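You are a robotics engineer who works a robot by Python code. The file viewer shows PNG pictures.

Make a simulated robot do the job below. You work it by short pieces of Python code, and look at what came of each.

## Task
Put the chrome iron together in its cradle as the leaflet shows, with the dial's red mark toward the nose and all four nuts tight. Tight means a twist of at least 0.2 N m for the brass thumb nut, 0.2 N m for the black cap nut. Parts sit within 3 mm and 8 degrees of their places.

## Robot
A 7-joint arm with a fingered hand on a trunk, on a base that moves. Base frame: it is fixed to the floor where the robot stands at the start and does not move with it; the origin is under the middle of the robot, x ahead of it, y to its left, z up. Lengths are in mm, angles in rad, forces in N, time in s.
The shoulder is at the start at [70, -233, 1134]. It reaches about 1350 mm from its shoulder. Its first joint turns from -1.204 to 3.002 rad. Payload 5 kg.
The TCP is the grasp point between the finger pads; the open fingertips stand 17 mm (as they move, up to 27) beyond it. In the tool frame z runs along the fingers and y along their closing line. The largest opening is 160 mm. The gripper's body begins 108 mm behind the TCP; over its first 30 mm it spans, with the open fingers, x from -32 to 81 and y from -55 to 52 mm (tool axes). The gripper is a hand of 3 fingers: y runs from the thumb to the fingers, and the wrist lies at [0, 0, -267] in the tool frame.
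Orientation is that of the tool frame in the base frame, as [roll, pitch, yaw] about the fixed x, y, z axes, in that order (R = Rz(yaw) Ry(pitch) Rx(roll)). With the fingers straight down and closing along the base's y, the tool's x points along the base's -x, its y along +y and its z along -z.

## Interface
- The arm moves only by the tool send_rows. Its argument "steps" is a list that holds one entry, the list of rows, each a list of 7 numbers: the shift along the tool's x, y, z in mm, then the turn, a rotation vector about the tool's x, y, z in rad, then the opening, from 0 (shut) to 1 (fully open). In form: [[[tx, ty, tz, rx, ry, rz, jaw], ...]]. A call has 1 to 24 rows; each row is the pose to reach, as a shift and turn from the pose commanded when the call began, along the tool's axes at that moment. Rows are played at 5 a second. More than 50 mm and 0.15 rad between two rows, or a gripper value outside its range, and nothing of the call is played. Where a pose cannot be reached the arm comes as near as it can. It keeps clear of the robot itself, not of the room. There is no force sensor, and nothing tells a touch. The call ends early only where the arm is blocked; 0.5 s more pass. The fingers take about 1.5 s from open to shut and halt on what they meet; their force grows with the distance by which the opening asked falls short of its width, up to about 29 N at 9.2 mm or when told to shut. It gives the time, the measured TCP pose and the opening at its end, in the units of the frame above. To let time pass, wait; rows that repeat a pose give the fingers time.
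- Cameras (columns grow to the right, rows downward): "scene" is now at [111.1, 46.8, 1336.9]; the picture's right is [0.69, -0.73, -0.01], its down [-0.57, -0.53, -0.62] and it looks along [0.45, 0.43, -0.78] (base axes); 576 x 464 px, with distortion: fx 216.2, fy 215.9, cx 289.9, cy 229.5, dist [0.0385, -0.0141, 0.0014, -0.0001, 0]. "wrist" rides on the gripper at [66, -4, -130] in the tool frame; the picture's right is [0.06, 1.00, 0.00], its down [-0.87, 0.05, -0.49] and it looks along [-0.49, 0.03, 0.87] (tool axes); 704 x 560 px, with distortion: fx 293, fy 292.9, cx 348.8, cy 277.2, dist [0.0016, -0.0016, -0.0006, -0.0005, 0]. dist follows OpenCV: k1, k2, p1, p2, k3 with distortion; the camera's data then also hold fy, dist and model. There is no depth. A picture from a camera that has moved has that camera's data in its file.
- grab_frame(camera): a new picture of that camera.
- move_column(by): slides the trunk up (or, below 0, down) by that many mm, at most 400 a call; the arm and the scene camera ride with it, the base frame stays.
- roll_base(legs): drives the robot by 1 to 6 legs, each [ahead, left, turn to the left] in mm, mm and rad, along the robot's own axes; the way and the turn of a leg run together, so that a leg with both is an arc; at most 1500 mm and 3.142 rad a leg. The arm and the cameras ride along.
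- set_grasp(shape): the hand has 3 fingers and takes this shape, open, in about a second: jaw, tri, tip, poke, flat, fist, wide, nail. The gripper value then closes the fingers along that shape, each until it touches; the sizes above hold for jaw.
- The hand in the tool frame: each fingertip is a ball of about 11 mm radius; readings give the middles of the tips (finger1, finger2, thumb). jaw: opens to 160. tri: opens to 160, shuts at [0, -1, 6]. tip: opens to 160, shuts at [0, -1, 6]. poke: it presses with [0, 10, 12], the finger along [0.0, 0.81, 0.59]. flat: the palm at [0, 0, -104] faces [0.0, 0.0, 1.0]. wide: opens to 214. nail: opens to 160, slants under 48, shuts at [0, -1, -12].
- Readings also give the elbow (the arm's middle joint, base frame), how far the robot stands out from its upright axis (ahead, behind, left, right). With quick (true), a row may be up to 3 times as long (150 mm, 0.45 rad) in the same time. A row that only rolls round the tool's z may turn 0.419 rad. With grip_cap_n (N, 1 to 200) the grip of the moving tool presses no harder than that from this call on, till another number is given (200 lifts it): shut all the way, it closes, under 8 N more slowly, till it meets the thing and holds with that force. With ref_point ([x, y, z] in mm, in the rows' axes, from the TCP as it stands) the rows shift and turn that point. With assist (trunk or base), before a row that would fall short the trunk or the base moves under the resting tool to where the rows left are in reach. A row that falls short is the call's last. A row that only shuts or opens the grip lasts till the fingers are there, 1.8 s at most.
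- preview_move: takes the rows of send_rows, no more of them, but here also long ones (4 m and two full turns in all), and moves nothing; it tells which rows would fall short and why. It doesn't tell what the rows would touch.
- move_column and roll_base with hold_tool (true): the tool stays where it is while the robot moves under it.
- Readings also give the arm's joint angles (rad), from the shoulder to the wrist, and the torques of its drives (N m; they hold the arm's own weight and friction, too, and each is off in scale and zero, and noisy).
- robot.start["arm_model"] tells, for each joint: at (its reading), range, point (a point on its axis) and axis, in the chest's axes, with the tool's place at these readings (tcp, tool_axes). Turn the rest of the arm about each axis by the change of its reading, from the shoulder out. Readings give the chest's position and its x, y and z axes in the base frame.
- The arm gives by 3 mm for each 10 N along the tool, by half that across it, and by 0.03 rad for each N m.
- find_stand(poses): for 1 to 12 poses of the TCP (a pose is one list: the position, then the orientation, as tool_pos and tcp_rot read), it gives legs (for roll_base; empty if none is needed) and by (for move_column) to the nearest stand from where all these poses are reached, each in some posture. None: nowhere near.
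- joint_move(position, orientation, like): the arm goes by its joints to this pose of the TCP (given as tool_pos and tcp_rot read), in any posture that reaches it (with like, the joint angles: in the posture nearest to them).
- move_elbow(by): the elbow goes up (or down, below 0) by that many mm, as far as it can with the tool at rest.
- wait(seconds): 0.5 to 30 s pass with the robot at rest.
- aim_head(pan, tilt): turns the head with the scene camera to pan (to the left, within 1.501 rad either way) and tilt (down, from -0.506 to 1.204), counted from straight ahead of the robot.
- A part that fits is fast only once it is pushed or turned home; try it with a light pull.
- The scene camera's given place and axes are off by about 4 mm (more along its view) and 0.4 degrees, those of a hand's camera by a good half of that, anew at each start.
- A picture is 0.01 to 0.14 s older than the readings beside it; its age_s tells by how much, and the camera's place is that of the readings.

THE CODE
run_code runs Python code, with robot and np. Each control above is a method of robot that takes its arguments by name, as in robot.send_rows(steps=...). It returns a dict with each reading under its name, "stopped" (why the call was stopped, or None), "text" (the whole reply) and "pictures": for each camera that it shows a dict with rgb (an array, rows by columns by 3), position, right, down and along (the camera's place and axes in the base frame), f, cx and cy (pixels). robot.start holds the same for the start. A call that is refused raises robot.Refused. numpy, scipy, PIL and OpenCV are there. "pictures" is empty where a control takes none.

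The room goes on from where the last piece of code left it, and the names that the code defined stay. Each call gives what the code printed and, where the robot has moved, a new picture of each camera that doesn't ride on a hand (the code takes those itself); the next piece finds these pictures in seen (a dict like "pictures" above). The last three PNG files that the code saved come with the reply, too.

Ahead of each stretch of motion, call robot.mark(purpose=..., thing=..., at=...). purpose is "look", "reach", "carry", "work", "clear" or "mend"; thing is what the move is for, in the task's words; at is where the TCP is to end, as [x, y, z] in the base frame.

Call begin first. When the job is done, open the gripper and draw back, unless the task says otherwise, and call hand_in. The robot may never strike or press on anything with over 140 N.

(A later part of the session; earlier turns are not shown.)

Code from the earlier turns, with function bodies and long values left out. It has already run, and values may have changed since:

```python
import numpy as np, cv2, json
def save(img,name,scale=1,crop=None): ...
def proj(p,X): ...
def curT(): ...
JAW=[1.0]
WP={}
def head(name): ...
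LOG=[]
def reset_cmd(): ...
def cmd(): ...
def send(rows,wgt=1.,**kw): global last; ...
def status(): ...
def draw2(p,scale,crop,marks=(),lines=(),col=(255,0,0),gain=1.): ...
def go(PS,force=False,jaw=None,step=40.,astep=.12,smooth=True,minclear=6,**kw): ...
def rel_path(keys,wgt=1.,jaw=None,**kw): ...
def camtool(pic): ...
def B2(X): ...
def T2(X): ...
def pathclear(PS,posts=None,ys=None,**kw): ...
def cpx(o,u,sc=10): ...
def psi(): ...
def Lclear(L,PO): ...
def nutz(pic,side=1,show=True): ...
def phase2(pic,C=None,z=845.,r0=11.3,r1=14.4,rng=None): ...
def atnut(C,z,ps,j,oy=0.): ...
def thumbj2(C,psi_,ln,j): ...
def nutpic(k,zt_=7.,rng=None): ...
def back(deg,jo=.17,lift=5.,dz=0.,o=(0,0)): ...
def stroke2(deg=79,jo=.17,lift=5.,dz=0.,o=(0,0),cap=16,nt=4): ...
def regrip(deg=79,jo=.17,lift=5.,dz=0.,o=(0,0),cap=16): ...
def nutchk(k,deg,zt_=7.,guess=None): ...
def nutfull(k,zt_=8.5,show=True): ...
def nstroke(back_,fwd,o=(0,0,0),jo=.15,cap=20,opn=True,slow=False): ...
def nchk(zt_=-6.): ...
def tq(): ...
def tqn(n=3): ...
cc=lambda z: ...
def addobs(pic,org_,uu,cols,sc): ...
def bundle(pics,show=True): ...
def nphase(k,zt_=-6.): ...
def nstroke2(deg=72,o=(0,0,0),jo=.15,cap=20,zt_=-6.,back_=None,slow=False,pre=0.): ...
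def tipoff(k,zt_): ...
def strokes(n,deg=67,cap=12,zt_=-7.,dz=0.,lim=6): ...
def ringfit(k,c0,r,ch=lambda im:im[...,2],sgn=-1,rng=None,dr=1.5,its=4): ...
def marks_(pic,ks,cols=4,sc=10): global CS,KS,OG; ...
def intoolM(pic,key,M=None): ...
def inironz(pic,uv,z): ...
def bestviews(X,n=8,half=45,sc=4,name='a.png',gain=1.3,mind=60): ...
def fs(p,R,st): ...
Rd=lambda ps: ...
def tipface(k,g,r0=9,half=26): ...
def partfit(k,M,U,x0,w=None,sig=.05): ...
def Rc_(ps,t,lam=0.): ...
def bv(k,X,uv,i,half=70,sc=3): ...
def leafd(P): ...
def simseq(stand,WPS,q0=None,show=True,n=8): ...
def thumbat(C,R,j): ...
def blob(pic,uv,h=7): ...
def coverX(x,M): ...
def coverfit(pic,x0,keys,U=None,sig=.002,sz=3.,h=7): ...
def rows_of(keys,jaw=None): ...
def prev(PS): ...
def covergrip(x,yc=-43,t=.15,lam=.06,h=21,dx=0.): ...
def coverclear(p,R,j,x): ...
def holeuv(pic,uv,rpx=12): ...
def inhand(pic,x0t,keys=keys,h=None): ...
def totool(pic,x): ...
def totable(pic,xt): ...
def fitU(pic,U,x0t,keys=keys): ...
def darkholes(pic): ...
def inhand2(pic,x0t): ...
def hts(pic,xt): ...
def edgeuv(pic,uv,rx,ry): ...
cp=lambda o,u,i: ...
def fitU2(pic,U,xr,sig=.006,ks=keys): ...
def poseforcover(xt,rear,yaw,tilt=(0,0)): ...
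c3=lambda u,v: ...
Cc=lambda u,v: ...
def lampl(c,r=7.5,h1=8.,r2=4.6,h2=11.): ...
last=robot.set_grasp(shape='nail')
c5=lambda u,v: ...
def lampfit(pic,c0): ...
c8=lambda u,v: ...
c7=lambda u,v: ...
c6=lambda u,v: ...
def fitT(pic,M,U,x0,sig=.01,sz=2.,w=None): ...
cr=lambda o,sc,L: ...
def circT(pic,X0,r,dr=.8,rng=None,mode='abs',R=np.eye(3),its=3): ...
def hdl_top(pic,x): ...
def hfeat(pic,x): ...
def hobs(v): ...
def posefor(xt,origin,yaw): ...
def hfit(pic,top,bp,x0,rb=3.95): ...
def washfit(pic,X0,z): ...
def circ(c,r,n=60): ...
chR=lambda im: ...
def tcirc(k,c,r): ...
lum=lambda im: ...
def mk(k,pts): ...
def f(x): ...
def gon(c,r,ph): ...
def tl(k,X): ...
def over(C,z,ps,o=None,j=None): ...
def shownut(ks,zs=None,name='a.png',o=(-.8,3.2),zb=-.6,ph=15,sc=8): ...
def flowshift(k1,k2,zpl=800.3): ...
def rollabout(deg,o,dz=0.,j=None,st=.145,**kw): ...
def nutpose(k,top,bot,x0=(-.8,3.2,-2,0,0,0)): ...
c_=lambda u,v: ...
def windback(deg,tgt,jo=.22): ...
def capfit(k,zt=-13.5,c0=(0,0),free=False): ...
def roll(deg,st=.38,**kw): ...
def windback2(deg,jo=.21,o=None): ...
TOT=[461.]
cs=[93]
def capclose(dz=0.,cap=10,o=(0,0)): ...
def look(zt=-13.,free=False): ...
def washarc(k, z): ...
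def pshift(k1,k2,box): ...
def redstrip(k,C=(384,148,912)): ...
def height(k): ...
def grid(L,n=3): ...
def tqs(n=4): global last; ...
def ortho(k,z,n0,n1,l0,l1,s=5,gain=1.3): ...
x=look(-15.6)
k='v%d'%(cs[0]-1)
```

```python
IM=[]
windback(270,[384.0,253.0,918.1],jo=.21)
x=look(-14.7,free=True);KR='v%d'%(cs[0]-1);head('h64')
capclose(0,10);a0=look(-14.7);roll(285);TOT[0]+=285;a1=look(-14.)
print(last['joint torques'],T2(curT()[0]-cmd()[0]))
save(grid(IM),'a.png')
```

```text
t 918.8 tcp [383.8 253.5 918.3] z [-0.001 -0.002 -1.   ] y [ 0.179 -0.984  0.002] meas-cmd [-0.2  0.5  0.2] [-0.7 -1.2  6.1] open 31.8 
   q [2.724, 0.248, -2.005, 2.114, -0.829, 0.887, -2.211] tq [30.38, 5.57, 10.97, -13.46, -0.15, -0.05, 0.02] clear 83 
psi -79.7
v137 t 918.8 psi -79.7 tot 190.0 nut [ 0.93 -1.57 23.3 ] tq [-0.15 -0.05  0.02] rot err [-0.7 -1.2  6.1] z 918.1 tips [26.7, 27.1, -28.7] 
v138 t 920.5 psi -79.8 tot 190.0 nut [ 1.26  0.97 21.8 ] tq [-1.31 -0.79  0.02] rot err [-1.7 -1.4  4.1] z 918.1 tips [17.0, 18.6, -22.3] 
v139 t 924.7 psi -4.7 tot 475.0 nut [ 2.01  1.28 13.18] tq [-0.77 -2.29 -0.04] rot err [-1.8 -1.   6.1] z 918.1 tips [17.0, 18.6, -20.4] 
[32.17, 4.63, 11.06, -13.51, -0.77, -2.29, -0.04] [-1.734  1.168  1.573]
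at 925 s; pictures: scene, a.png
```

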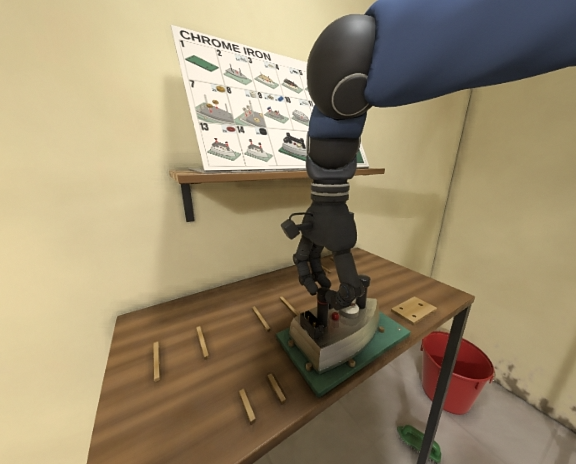

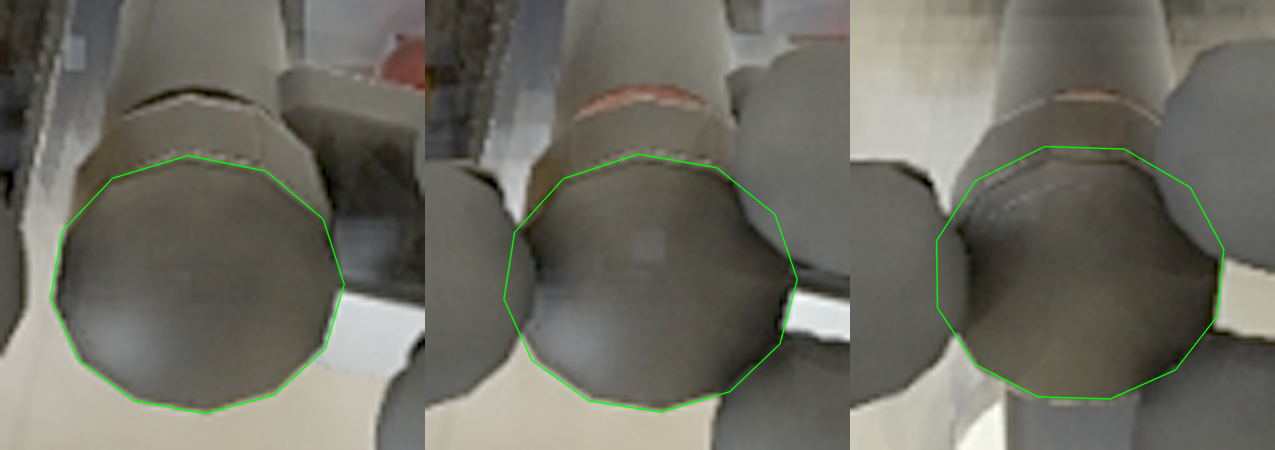

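```python
def ironshift(k):
    # plug housing and heel corner against h58, minus the sticks; in mm along l
    d=pshift('h58',k,(292,332,345,378))-pshift('h58',k,(140,320,290,425));X=np.array([345,295,840.]);h_=WP['h58']
    J=np.array([proj(h_,B2(X+e))-proj(h_,B2(X)) for e in ([1,0,0],[0,1,0])]).T;return np.linalg.solve(J,d).round(1)
head('h65')
for k in ('h57','h59','h60','h61','h62','h63','h64','h65'):print(k,ironshift(k))
try:
    r=robot.preview_move(steps=[[[0,0,0,0,0,-.38,.05],[0,0,0,0,0,-.76,.05]]]);print(r['text'][:200])
except Exception as e: print(e)
```

```text
h57 [-1.1  0.4]
h59 [-0.1  0.1]
h60 [-0.1 -0. ]
h61 [-0.1 -0. ]
h62 [-0.5  0. ]
h63 [-0.1 -0.8]
h64 [-2.4  1. ]
h65 [-0.6  1. ]
every row is in reach
fingertips at the last pose, as now bent (base frame): [[264.0, 396.0, 931.0], [291.0, 381.0, 932.0], [258.0, 355.0, 932.0]]
at 925 s; pictures: scene
```

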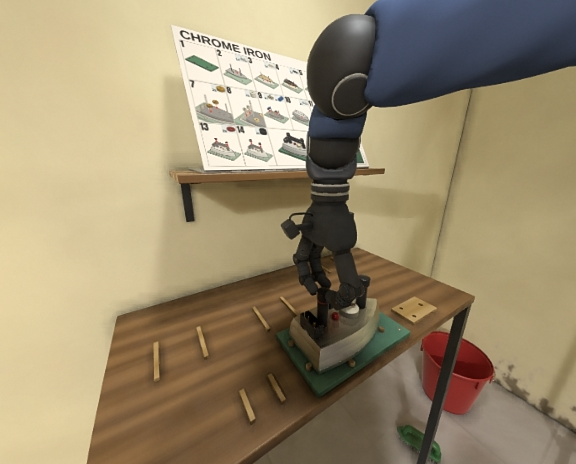

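```python
Qn=np.array([-.5,2.2,0.])
def windback3(deg,tgt=None,o=None,jo=.21):
    pc,Rc=cmd();o=list(Rc.T@(B2(tgt)-pc-Rc@Qn)) if tgt is not None else list(o);b=np.radians(deg)
    rows=[[0,0,0,0,0,0,jo],o+[0,0,-.14,jo]];n=int(np.ceil((b-.14-.2)/.4))
    for u in np.linspace(.14,b-.2,n+1)[1:]: rows.append(o+[0,0,-u,jo])
    rows.append(o+[0,0,-b,jo]);sendref(rows,wgt=.3,grip_cap_n=200)
def sendref(rows,wgt=1.,**kw):
    global last
    rows=[list(map(float,r)) for r in rows]
    last=robot.send_rows(steps=[rows],ref_point=Qn.tolist(),**kw);JAW[0]=rows[-1][6]
    if last['stopped']: print('STOPPED',last['stopped']);reset_cmd();return False
    Cp,CR=LOG[-1][:2];r_=np.array(rows[-1]);p,R=curT();Rr=cv2.Rodrigues(r_[3:6])[0]
    LOG.append((Cp+CR@(r_[:3]+Qn-Rr@Qn),CR@Rr,p,R,wgt));return True
def roll3(deg,dz=0.,st=.38,**kw):
    a_=np.radians(deg);n=int(np.ceil(abs(a_)/st+1));v=np.ones(n);v[0]=v[-1]=.5;U=np.cumsum(v)/v.sum()
    sendref([[0,0,0,0,0,a_*u,JAW[0]] for u in U],wgt=.2,**kw)
IM=[]
try:
    windback3(300,tgt=[384.1,253.3,917.2]);x=look(-14.7,free=True);status();save(IM[0],'a.png')
except robot.Refused as e: print('refused',e)
```

```text
v140 t 929.4 psi -64.6 tot 475.0 nut [ 0.93  0.35 14.18] tq [-0.07 -0.13 -0.06] rot err [-3.4 -0.7  7.3] z 917.2 tips [27.3, 26.8, -28.9] 
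t 929.4 tcp [382.4 255.3 918.1] z [-0.001 -0.005 -1.   ] y [ 0.429 -0.903  0.004] meas-cmd [-1.2 -0.2  0.9] [-3.4 -0.7  7.3] open 33.6 
   q [2.782, 0.222, -2.072, 2.124, -0.726, 0.895, -2.438] tq [28.36, 7.32, 9.99, -12.58, -0.07, -0.13, -0.06] clear 89
at 929 s; pictures: scene, a.png
```

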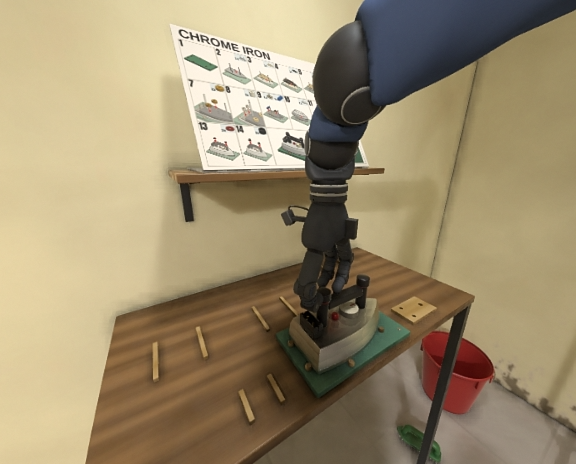

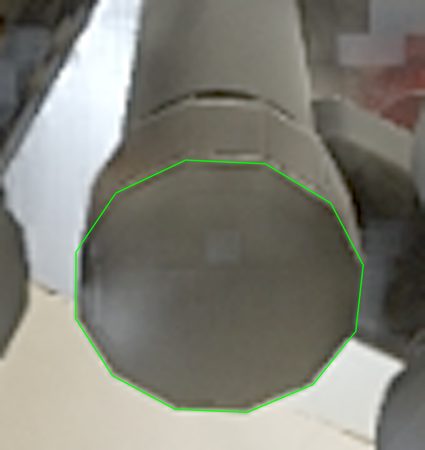

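```python
IM=[];KR='v140'
capclose(0,10,o=(.6,-1.3));a0=look(-14.7);roll3(300);TOT[0]+=300;a1=look(-14.)
print(last['joint torques'],T2(curT()[0]-cmd()[0]))
if abs((a1[2]-a0[2]+15)%30-15)<8 and tq()[2]<.12:
    windback3(300,o=(0,0,.7));x=look(-14.7,free=True)
    print('handle',pshift(KR,'v%d'%(cs[0]-1),(370,228,392,250)))
save(grid(IM),'a.png')
```

```text
v141 t 930.9 psi -64.9 tot 475.0 nut [ 0.7   2.56 13.24] tq [-0.27 -0.13 -0.06] rot err [-4.7 -0.2  2.3] z 917.2 tips [17.8, 20.1, -19.5] 
v142 t 935.6 psi -5.1 tot 775.0 nut [ 0.95  2.07 12.6 ] tq [-1.29 -0.38 -0.22] rot err [ 0.8  4.7 -0.9] z 917.2 tips [18.2, 19.4, -20.6] 
[33.49, 4.36, 13.15, -10.68, -1.29, -0.38, -0.22] [-0.149  0.231 -0.634]
v143 t 941.4 psi -65.0 tot 775.0 nut [ 0.74  1.48 15.2 ] tq [ 0.01  0.   -0.08] rot err [ 4.8 -3.5  1.3] z 916.5 tips [28.4, 26.8, -28.6] 
handle [1.83 1.04]
at 941 s; pictures: scene, a.png
```

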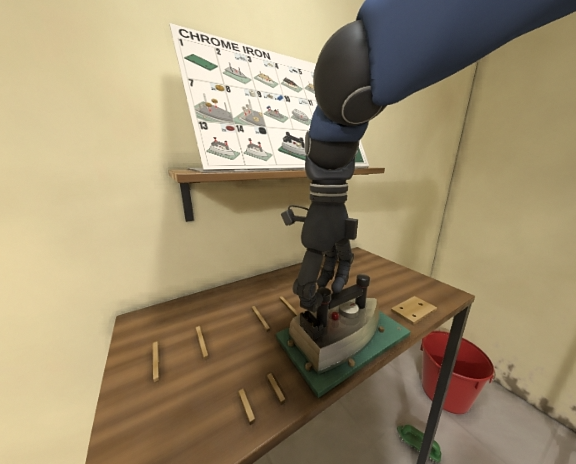

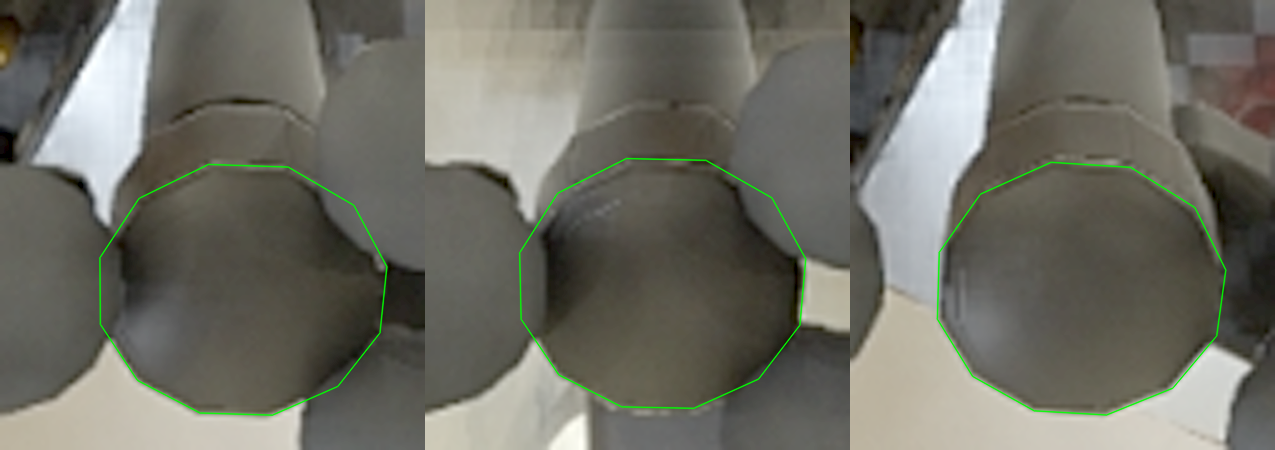

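```python
IM=[]
for i in range(2):
    capclose(.4 if i==0 else 0,10);a0=look(-14.7);roll3(300);TOT[0]+=300;a1=look(-14.)
    print(last['joint torques'],T2(curT()[0]-cmd()[0]))
    if not(abs((a1[2]-a0[2]+15)%30-15)<8 and tq()[2]<.12):break
    windback3(300,o=(0,0,.8));x=look(-14.7,free=True);s=pshift(KR,'v%d'%(cs[0]-1),(370,228,392,250))
    print('sunk since v140 %.2f'%((x[0]+s[1]*.47+(917.2-T2(cmd()[0])[2])*.17-.93)/.56))
save(grid(IM),'a.png')
h=head('h66');uv=proj(h,B2([384,200,915]));save(draw2(h,10,(uv[0]-55,uv[1]-30,uv[0]+45,uv[1]+40),gain=1.8),'c.png')
```

```text
v144 t 943.3 psi -65.1 tot 775.0 nut [ 0.39  2.76 16.  ] tq [-0.01 -0.32 -0.04] rot err [ 2.6 -1.2 -1.7] z 916.1 tips [19.4, 20.3, -21.2] 
v145 t 946.9 psi -5.0 tot 1075.0 nut [0.38 2.18 6.  ] tq [-0.09 -0.75 -0.13] rot err [-1.7 -0.   1.1] z 916.1 tips [16.8, 19.3, -20.5] 
[34.97, 3.59, 12.77, -11.63, -0.09, -0.75, -0.13] [ 0.6   -0.588  0.25 ]
at 947 s; pictures: scene, a.png, c.png
```

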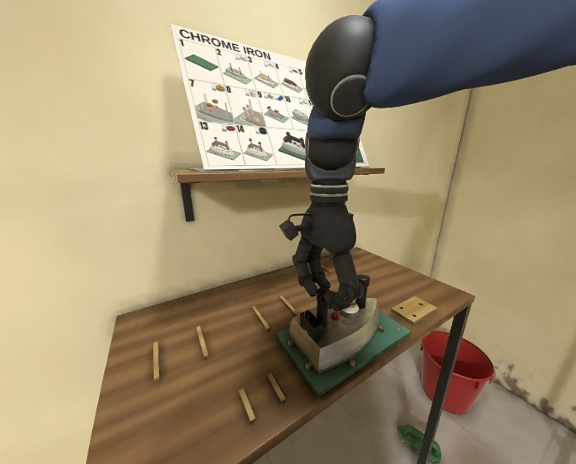

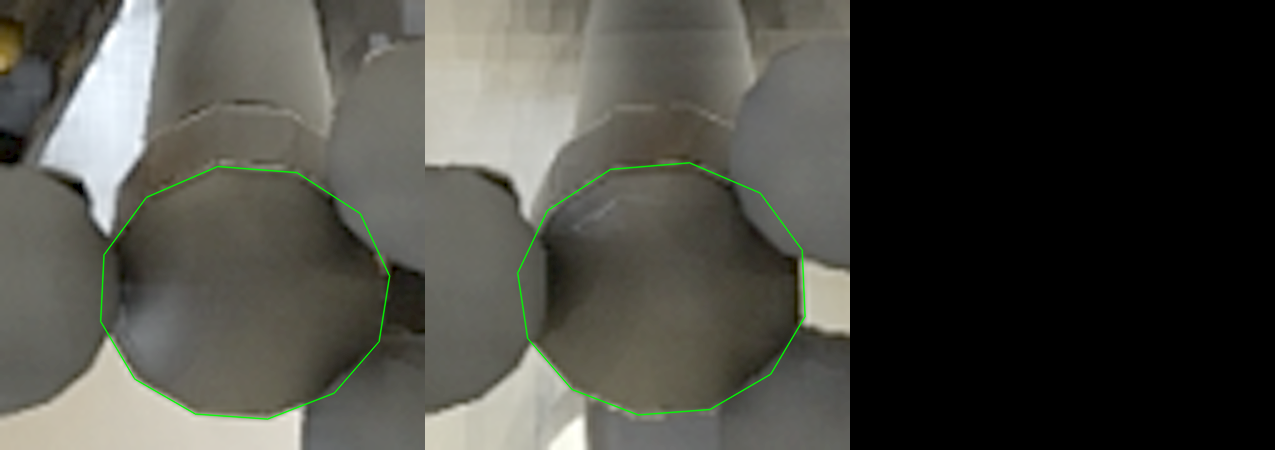

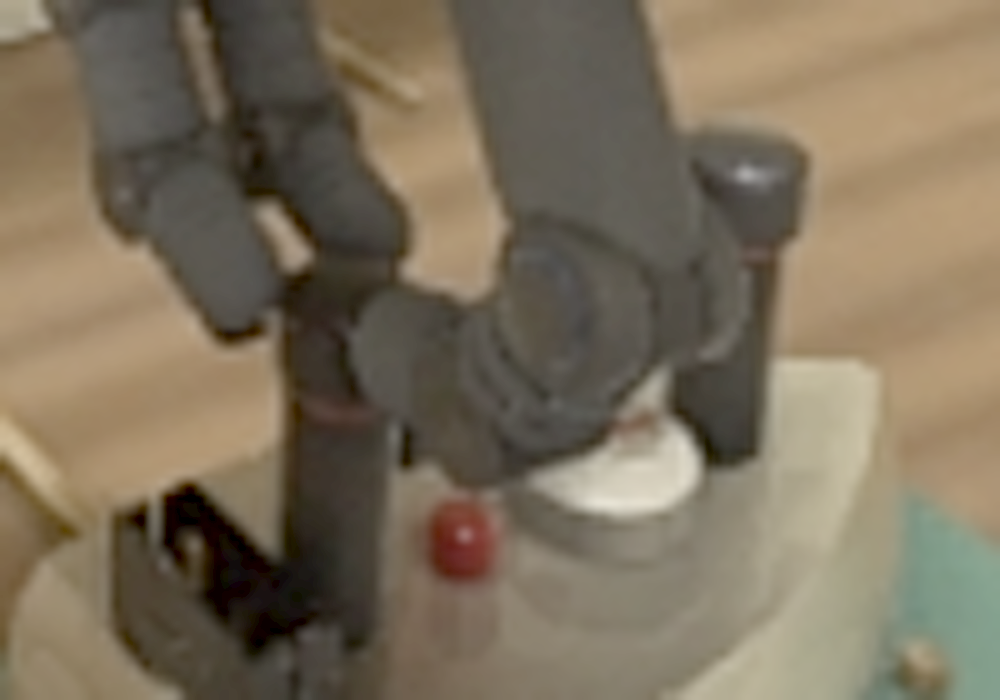

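```python
IM=[]
def backlook(dz=.8,deg=300):
    windback3(deg,o=(0,0,dz));x=look(-14.7,free=True);s=pshift(KR,'v%d'%(cs[0]-1),(370,228,392,250))
    print('sunk since v140 %.2f'%((x[0]+s[1]*.47+(917.2-T2(cmd()[0])[2])*.17-.93)/.56));return x
backlook()
capclose(0,10);a0=look(-14.7);roll3(300);TOT[0]+=300;a1=look(-14.)
print(last['joint torques'],T2(curT()[0]-cmd()[0]),last['fingertips'])
if tq()[2]<.05 and last['fingertips'][1][1]-last['fingertips'][0][1]<5: backlook()
save(grid(IM),'a.png')
```

```text
v146 t 951.5 psi -64.7 tot 1075.0 nut [-0.06  1.48  7.45] tq [-0.08 -0.05 -0.03] rot err [-1.1 -0.7  6.2] z 915.4 tips [27.1, 27.2, -29.0] 
sunk since v140 0.52
v147 t 953.4 psi -64.8 tot 1075.0 nut [-0.73  2.53  7.4 ] tq [0.02 0.03 0.08] rot err [-2.9 -1.6  3.1] z 915.4 tips [17.4, 19.6, -20.9] 
v148 t 957.0 psi -4.9 tot 1375.0 nut [-0.19  2.44  7.4 ] tq [-0.04 -0.8  -0.06] rot err [ 0.4 -0.2  1.9] z 915.4 tips [17.4, 18.9, -20.9] 
[35.25, 4.85, 13.23, -11.05, -0.04, -0.8, -0.06] [-0.782  0.124  0.432] [[15.1, 17.4, -12.1], [-15.4, 18.9, -12.3], [0.1, -20.9, -14.2]]
v149 t 961.6 psi -64.8 tot 1375.0 nut [-0.06  1.35  4.25] tq [-0.08 -0.08  0.07] rot err [-0.7 -3.8  4. ] z 914.6 tips [27.6, 27.3, -29.2] 
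sunk since v140 1.20
at 962 s; pictures: scene, a.png
```

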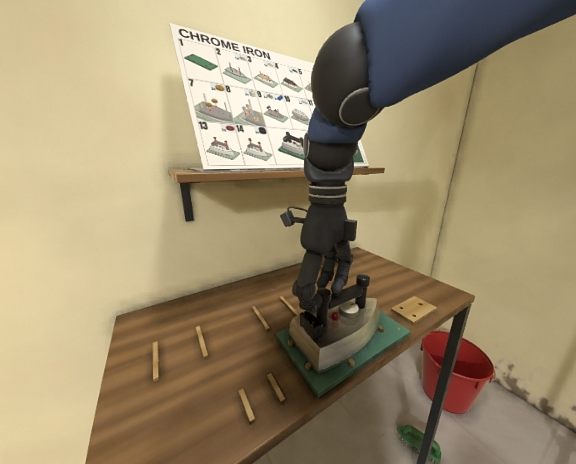

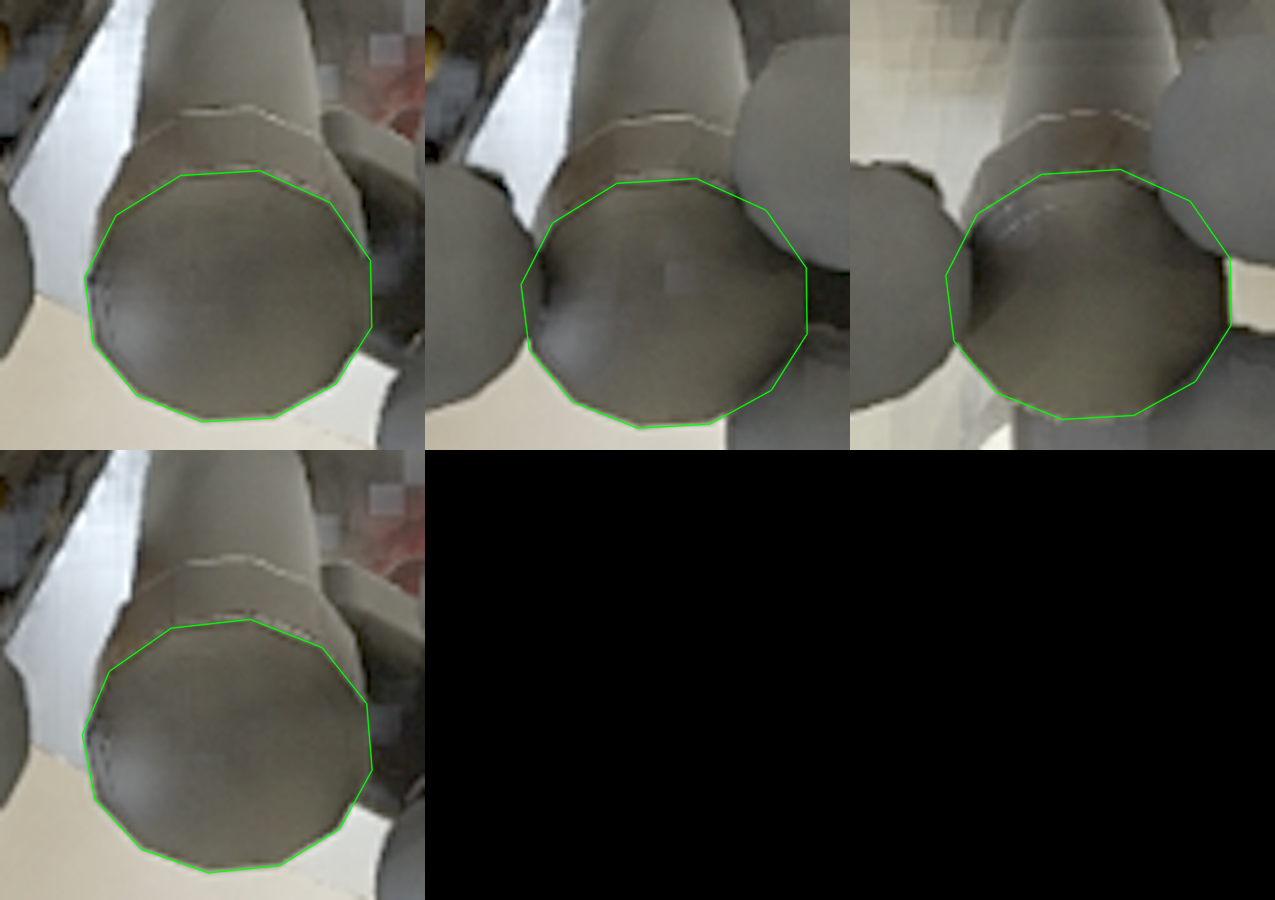

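```python
IM=[]
def pieces(ds,cap=11):
    a0=look(-14.7)
    for d in ds:
        roll3(d);TOT[0]+=d;a1=look(-14.4);t=last['fingertips']
        if tq()[2]>.1 or t[1][1]-t[0][1]>5 or abs((a1[2]-a0[2]+15)%30-15)>9 or last['stopped']: return True
        a0=a1
    return False
send([[0,0,0,0,0,-.1,.14],[0,0,0,0,0,-.12,.05],[0,0,0,0,0,-.12,.05]],wgt=.3,grip_cap_n=11)
print(pieces((105,75,75,50)));print(last['joint torques'],T2(curT()[0]-cmd()[0]))
save(grid(IM),'a.png')
```

```text
v150 t 962.6 psi -58.1 tot 1375.0 nut [-0.25  2.86 13.27] tq [-0.2  -0.51 -0.22] rot err [ 1.5 -5.2  0. ] z 914.6 tips [19.7, 21.1, -21.5] 
v151 t 964.3 psi -163.3 tot 1480.0 nut [ 0.15  2.96 29.01] tq [-0.26  0.15 -0.1 ] rot err [-1.6  1.1 -2.3] z 914.6 tips [18.4, 19.5, -18.5] 
True
[33.92, 3.32, 12.54, -11.32, -0.26, 0.15, -0.1] [ 0.267 -1.272  0.686]
at 965 s; pictures: scene, a.png
```

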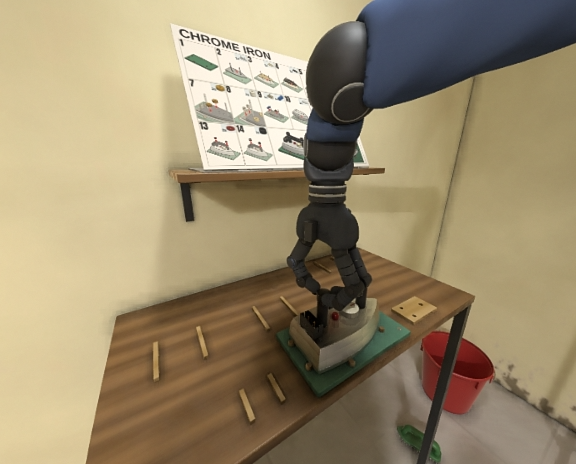

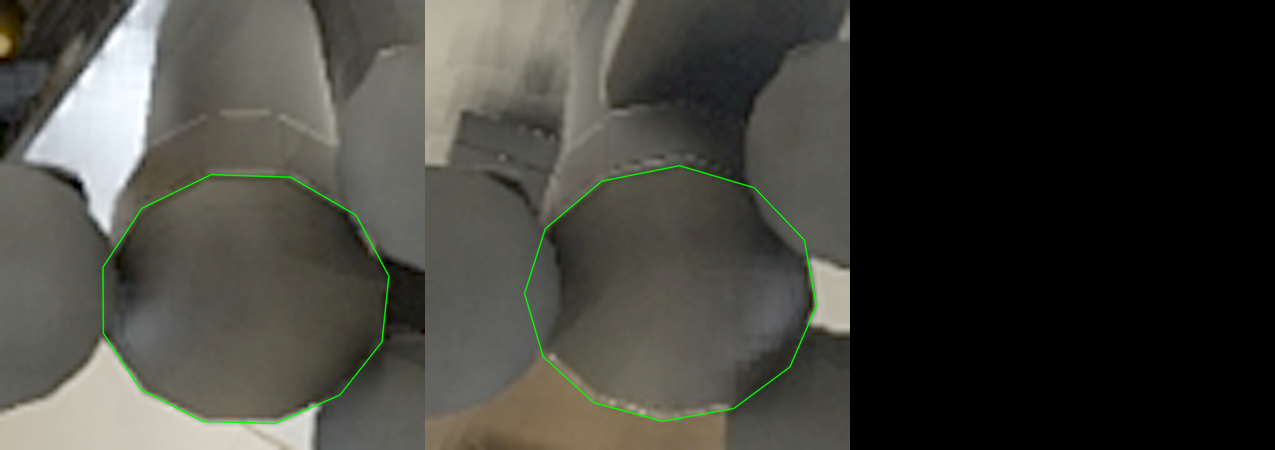

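```python
IM=[]
print(pieces((70,70,65)));print(last['joint torques'],T2(curT()[0]-cmd()[0]))
save(grid(IM,4),'a.png')
```

```text
v152 t 964.3 psi -163.3 tot 1480.0 nut [0.41 3.02 1.8 ] tq [-0.26  0.15 -0.1 ] rot err [-1.6  1.1 -2.3] z 914.6 tips [18.4, 19.5, -18.5] 
v153 t 966.0 psi 126.8 tot 1550.0 nut [1.68 2.88 5.4 ] tq [ 0.99  0.41 -0.13] rot err [ 2.6 -0.8 -0.6] z 914.6 tips [18.4, 19.4, -20.2] 
v154 t 967.4 psi 57.0 tot 1620.0 nut [0.79 2.32 4.6 ] tq [ 0.41 -0.68  0.13] rot err [ 4.3 -0.1  3. ] z 914.6 tips [18.4, 19.4, -20.2] 
True
[33.09, 2.17, 14.0, -12.21, 0.41, -0.68, 0.13] [-1.401 -0.629  0.872]
at 967 s; pictures: scene, a.png
```

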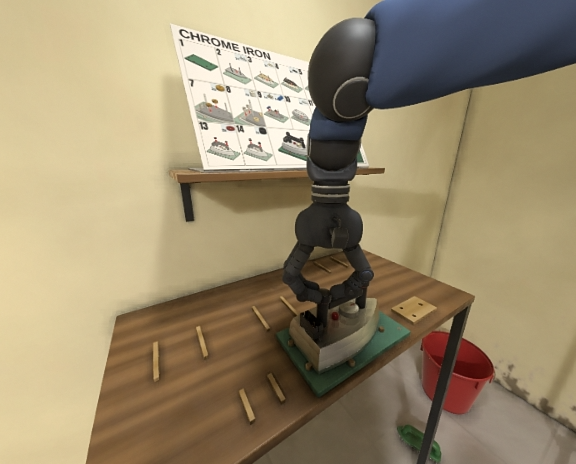

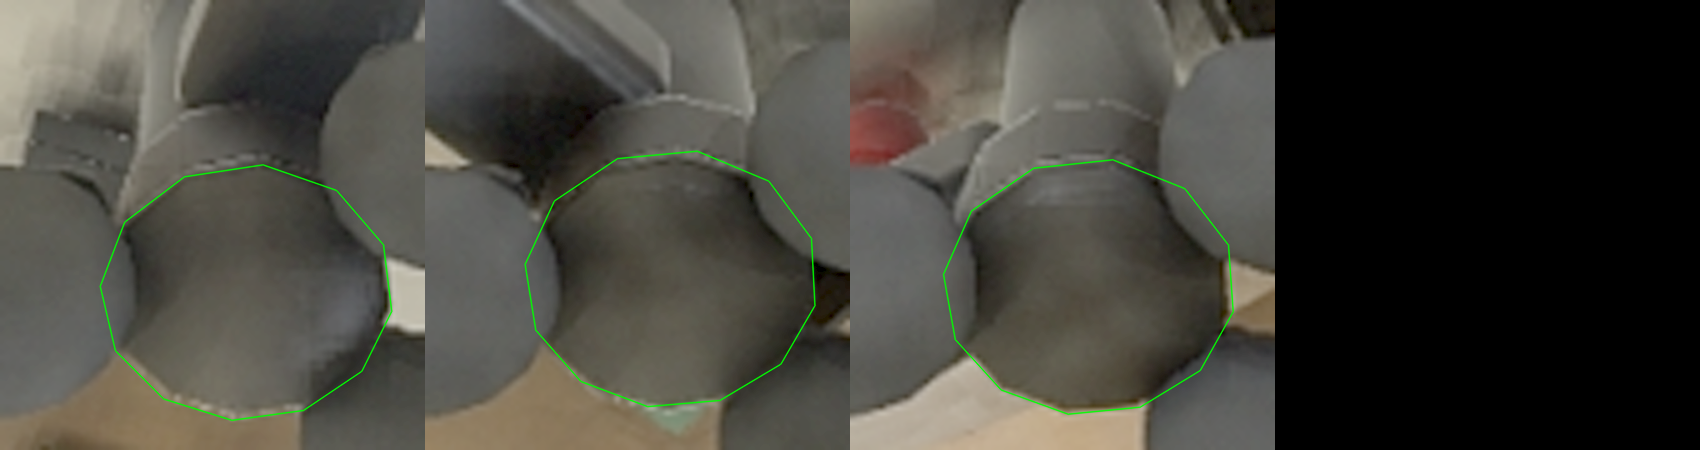

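```python
IM=[]
print(pieces((65,)));print(last['joint torques'],T2(curT()[0]-cmd()[0]))
save(grid(IM,2),'a.png')
```

```text
v155 t 967.4 psi 57.0 tot 1620.0 nut [0.95 2.29 4.49] tq [ 0.41 -0.68  0.13] rot err [ 4.3 -0.1  3. ] z 914.6 tips [18.4, 19.4, -20.2] 
v156 t 968.7 psi -7.9 tot 1685.0 nut [1.05 2.01 5.4 ] tq [-0.51 -1.19  0.12] rot err [ 3.8 -1.3  4.1] z 914.7 tips [16.5, 19.4, -20.2] 
True
[36.05, 2.85, 12.01, -11.52, -0.51, -1.19, 0.12] [-0.904  0.06   1.788]
at 969 s; pictures: scene, a.png
```

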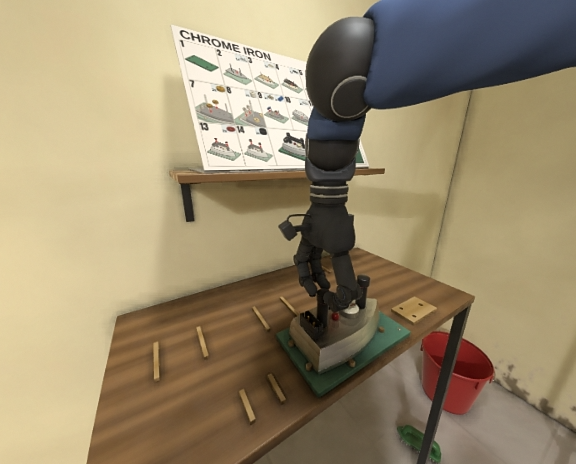

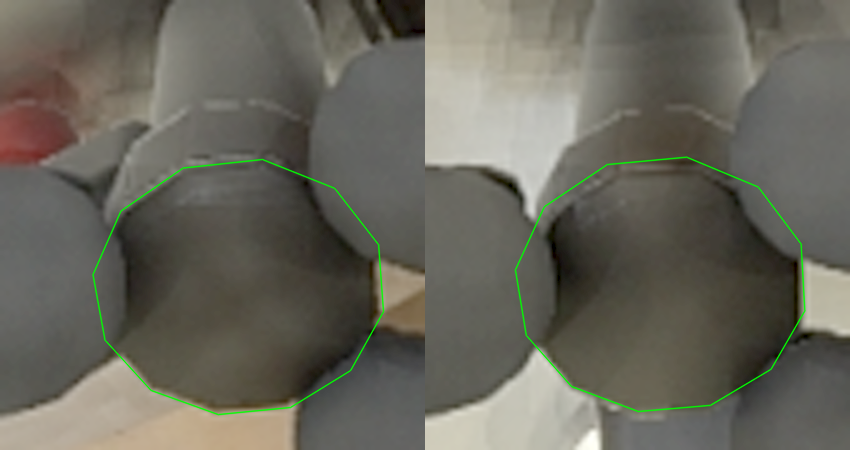

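```python
save(np.hstack([ortho(k,818.7,335,435,270,325,7,1.5) for k in ('v156','v136')]),'a.png')
save(WP['v156']['rgb'],'b.png',1.3)
print([T2(camtool(k)['position']).round(0) for k in ('v156','v136')])
```

```text
[array([ 387.,  321., 1049.]), array([ 366.,  317., 1049.])]
at 969 s; pictures: a.png, b.png
```

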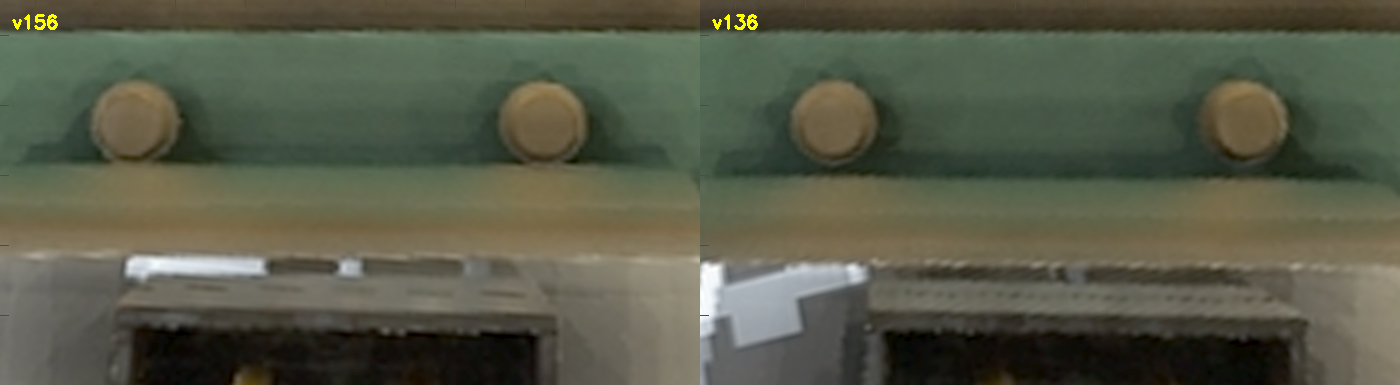

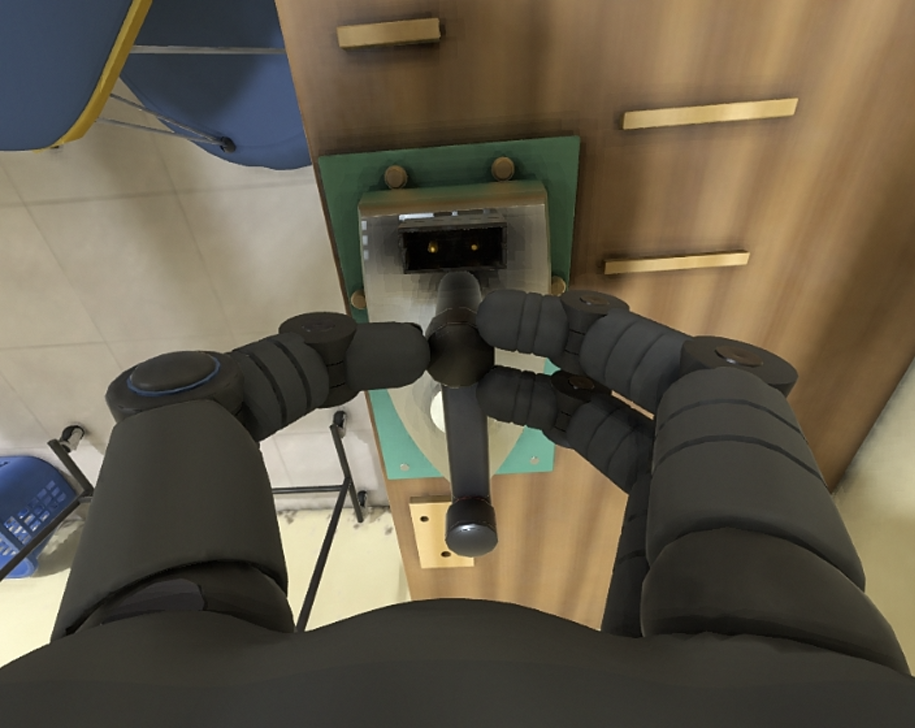

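```python
IM=[]
windback3(235,o=(0,0,.9));x=look(-14.7,free=True);print('world vertex %.1f'%((psi()+90-x[2])%30));head('h67')
send([[0,0,0,0,0,0,.14],[0,0,0,0,0,0,.03],[0,0,0,0,0,0,.03],[0,0,0,0,0,0,.03]],wgt=.3,grip_cap_n=15)
def pieces(ds):
    a0=look(-14.7)
    for d in ds:
        roll3(d);TOT[0]+=d;a1=look(-14.4);t=last['fingertips']
        if tq()[2]>.2 or t[1][1]-t[0][1]>4.5 or abs((a1[2]-a0[2]+15)%30-15)>9 or last['stopped']: return True
        a0=a1
    return False
print(pieces((45,45,45,45,45)));print(last['joint torques'],T2(curT()[0]-cmd()[0]))
save(grid(IM,4),'a.png')
uv=proj(WP['h67'],B2([384,200,915]));save(draw2(WP['h67'],10,(uv[0]-55,uv[1]-30,uv[0]+45,uv[1]+40),gain=1.8),'c.png')
```

```text
v157 t 972.6 psi -132.7 tot 1685.0 nut [-0.15  2.21  4.85] tq [-0.17 -0.16 -0.15] rot err [-0.7  0.6  7. ] z 913.9 tips [27.2, 26.6, -29.1] 
world vertex 12.4
v158 t 974.8 psi -133.0 tot 1685.0 nut [0.59 2.52 3.38] tq [-0.03 -0.12 -0.09] rot err [-1.3 -0.3  2.6] z 913.9 tips [19.7, 18.1, -19.3] 
v159 t 976.2 psi -177.9 tot 1730.0 nut [-2.2   3.64  5.4 ] tq [2.56 1.82 0.16] rot err [2.8 2.1 3.3] z 913.9 tips [15.0, 20.7, -18.9] 
True
[31.71, 0.71, 16.42, -10.42, 2.56, 1.82, 0.16] [ 1.014 -2.728  0.411]
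at 976 s; pictures: scene, a.png, c.png
```

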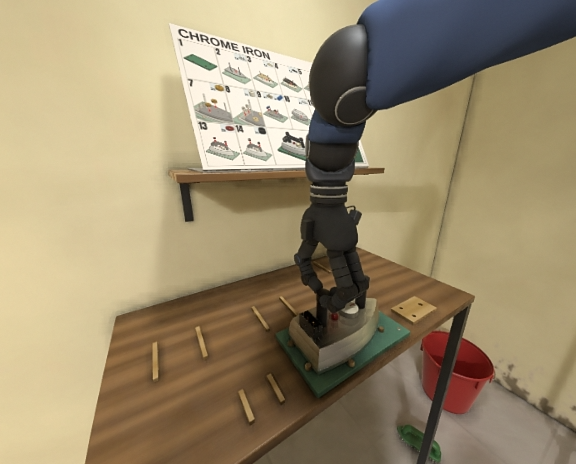

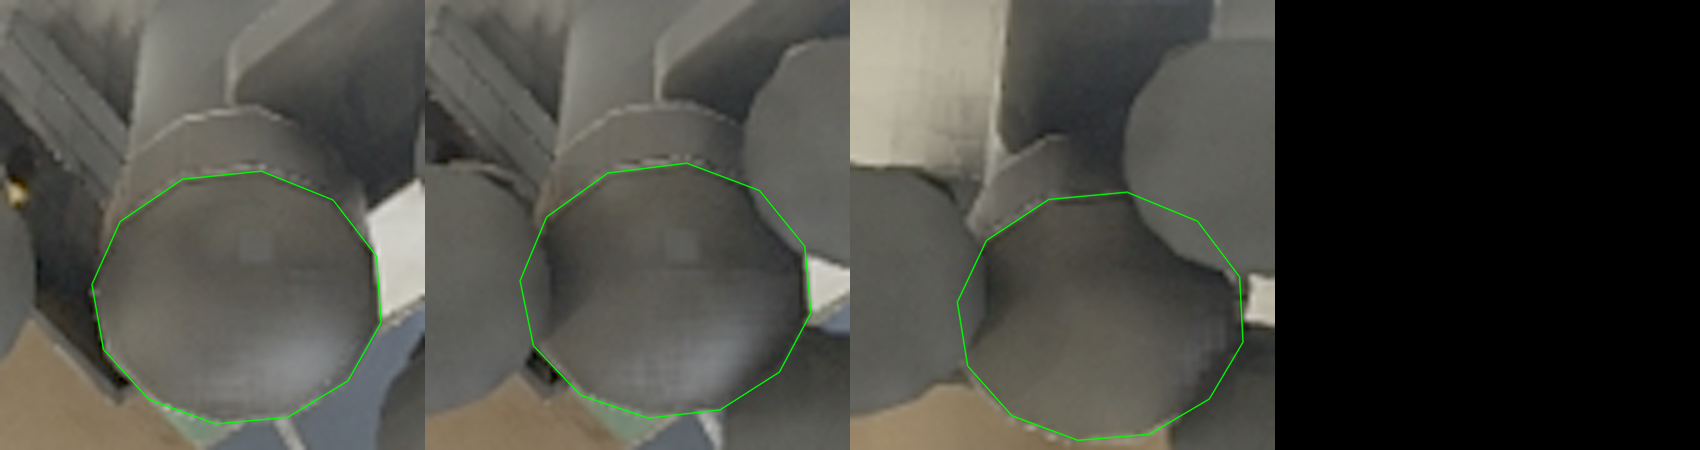

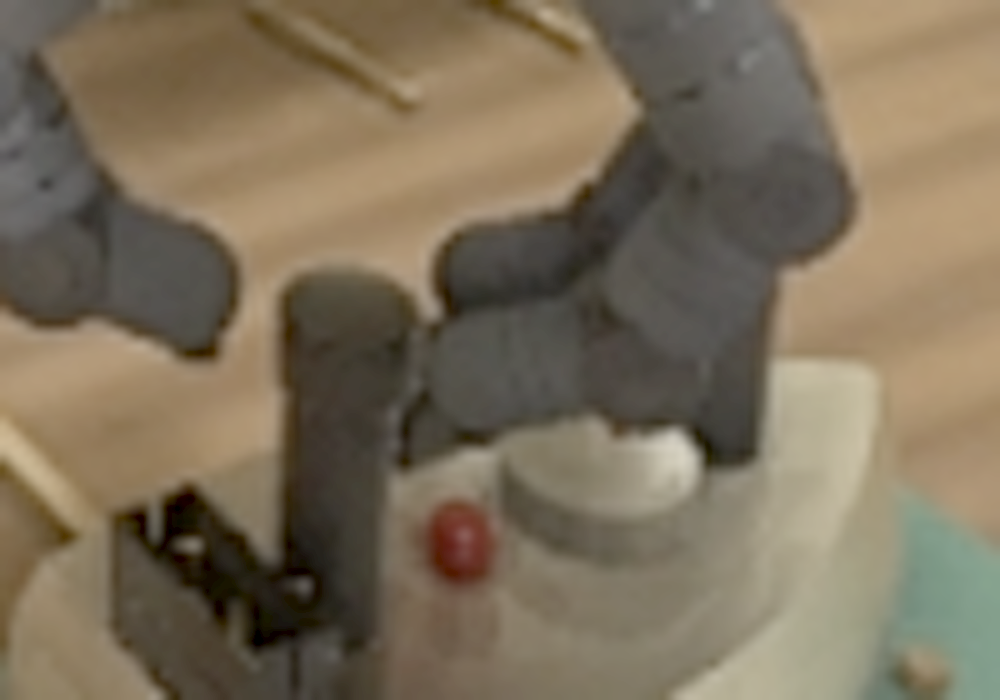

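```python
IM=[];LOG[-1]=LOG[-1][:4]+(.001,)
send([[0,0,0,0,0,0,.17],[0,0,0,0,0,-.2,.17]],wgt=.5,grip_cap_n=200)
x=look(-14.4,free=True);print('world vertex %.1f'%((psi()+90-x[2])%30))
send([[0,0,0,0,0,0,0.],[0,0,0,0,0,0,0.]],wgt=.01)
x=look(-14.4);print('world vertex %.1f'%((psi()+90-x[2])%30))
sendref([[.3,0,0,0,0,.12,0.],[.7,0,0,0,0,.26,0.],[1.,0,0,0,0,.4,0.]],wgt=.001);status()
x=look(-14.4);print('world vertex %.1f'%((psi()+90-x[2])%30));tqs(2)
save(grid(IM),'a.png')
```

```text
v160 t 977.9 psi -166.4 tot 1730.0 nut [ 0.59  3.05 16.61] tq [-0.13 -0.06  0.  ] rot err [ 4.8 -1.9  2.7] z 914.0 tips [22.7, 25.3, -25.3] 
world vertex 27.0
v161 t 979.1 psi -166.5 tot 1730.0 nut [ 0.3   2.71 16.04] tq [ 0.26 -0.36 -0.06] rot err [4.2 2.6 1.2] z 914.3 tips [18.1, 19.5, -19.5] 
world vertex 27.5
t 980.4 tcp [385.9 250.6 915. ] z [-0.003 -0.002 -1.   ] y [-0.987  0.163  0.003] meas-cmd [-0.9 -2.1  0.6] [-0.7  2.2  0. ] open 15.4 
   q [2.628, 0.274, -1.901, 2.107, -0.976, 0.853, -0.332] tq [31.27, 5.18, 13.23, -11.86, 1.17, 0.43, 0.11] clear 98 
v162 t 980.4 psi 170.6 tot 1730.0 nut [-1.81  2.53 20.4 ] tq [1.17 0.43 0.11] rot err [-0.7  2.2  0. ] z 914.4 tips [15.2, 19.5, -18.8] 
world vertex 0.2
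[0.13 0.19] mean [ 0.75 -0.11  0.16]
at 981 s; pictures: scene, a.png
```

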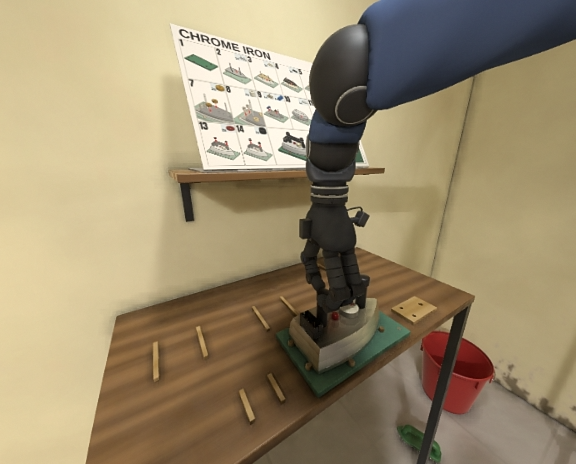

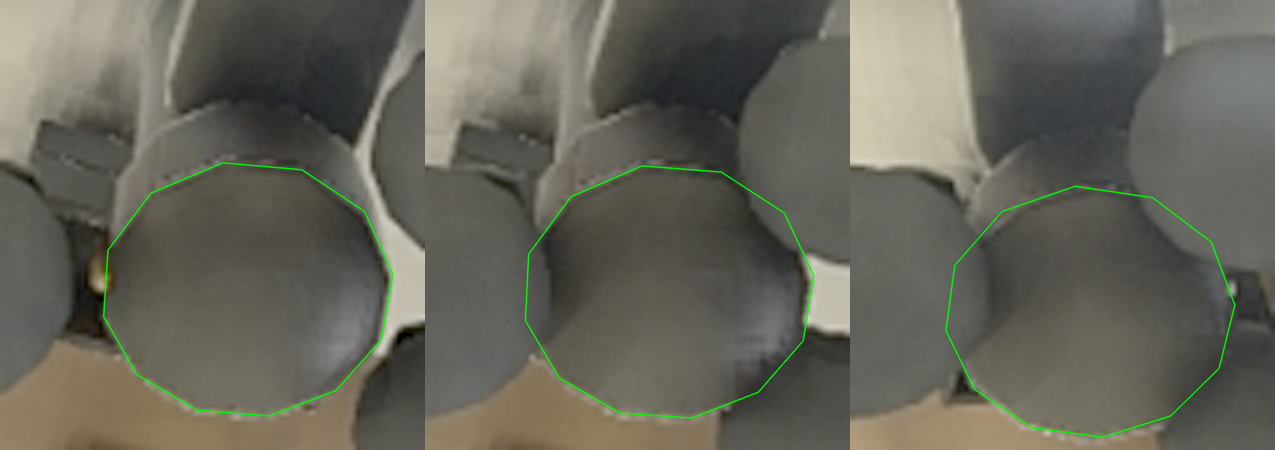

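```python
IM=[]
sendref([[0,0,0,0,0,.12,0.],[0,0,0,0,0,.26,0.]],wgt=.001);status()
x=look(-14.4);print('world vertex %.1f'%((psi()+90-x[2])%30));tqs(2)
save(np.hstack([draw2(WP[k],7,(305,215,395,315),gain=2.) for k in ('v162','v163')]),'a.png')
```

```text
t 982.3 tcp [385.3 250.2 914. ] z [ 0.001  0.005 -1.   ] y [-0.912  0.411  0.002] meas-cmd [-1.1 -2.  -0.4] [ 6.1 -1.4  1.1] open 14.9 
   q [2.602, 0.286, -1.871, 2.107, -1.011, 0.845, -0.08] tq [32.52, 3.4, 14.14, -13.84, 1.52, -0.91, -0.03] clear 99 
v163 t 982.3 psi 155.8 tot 1730.0 nut [-2.33  3.39 28.  ] tq [ 1.52 -0.91 -0.03] rot err [ 6.1 -1.4  1.1] z 914.4 tips [13.9, 20.8, -18.8] 
world vertex 7.8
[0.09 0.21] mean [ 1.78 -0.77  0.15]
at 983 s; pictures: scene, a.png
```

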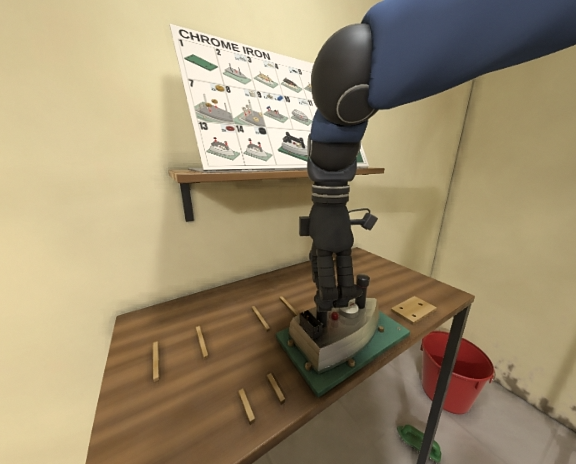

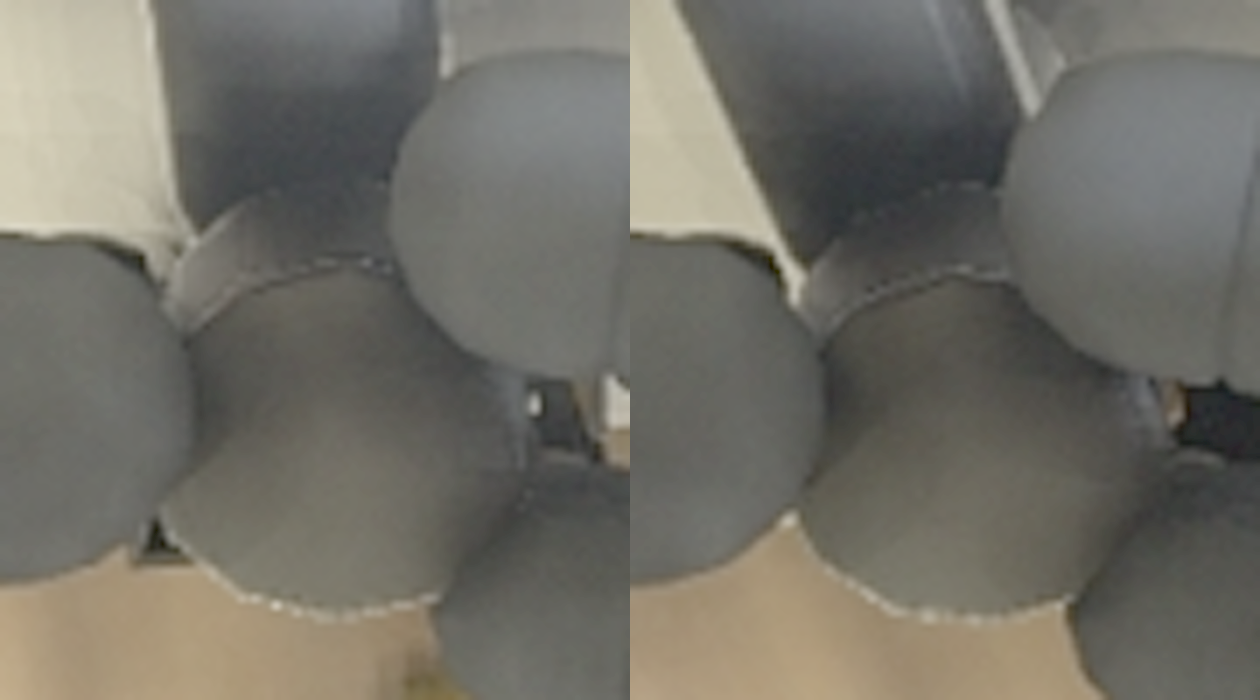

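```python
IM=[]
def wv(x): return (psi()+90-x[2])%30
def retwist(back,fwd,o=(0,0,0),n=3):
    b=np.radians(back);o=list(o)
    sendref([[0,0,0,0,0,0,.18],o+[0,0,-.14,.18],o+[0,0,-(b+.14)/2,.18],o+[0,0,-b,.18]],wgt=.5,grip_cap_n=200)
    x=look(-14.4,free=True);print('   free: world vertex %.1f'%wv(x))
    send([[0,0,0,0,0,0,0.],[0,0,0,0,0,0,0.]],wgt=.01)
    sendref([[0,0,0,0,0,np.radians(fwd)*u,0.] for u in np.linspace(0,1,n+1)[1:]],wgt=.001)
    x=look(-14.4);print('   held: world vertex %.1f'%wv(x),'meas-cmd',T2(curT()[0]-cmd()[0]).round(1));tqs(2)
retwist(42,35,o=(-.6,0,0))
save(np.hstack([draw2(WP[k],7,(305,215,395,315),gain=2.) for k in ('v164','v165')]),'a.png')
```

```text
v164 t 985.4 psi -162.0 tot 1730.0 nut [-0.87  3.48  1.49] tq [ 0.09  0.01 -0.06] rot err [1.1 3.6 5.4] z 914.3 tips [24.3, 24.3, -27.2] 
   free: world vertex 16.6
v165 t 987.8 psi 163.0 tot 1730.0 nut [-2.73  3.98 11.  ] tq [2.82 0.97 0.23] rot err [4.7 2.1 5.3] z 914.3 tips [10.7, 21.7, -18.4] 
   held: world vertex 2.0 meas-cmd [-1.2 -3.6  1.2]
[0.18 0.11] mean [3.02 0.83 0.14]
at 989 s; pictures: scene, a.png
```

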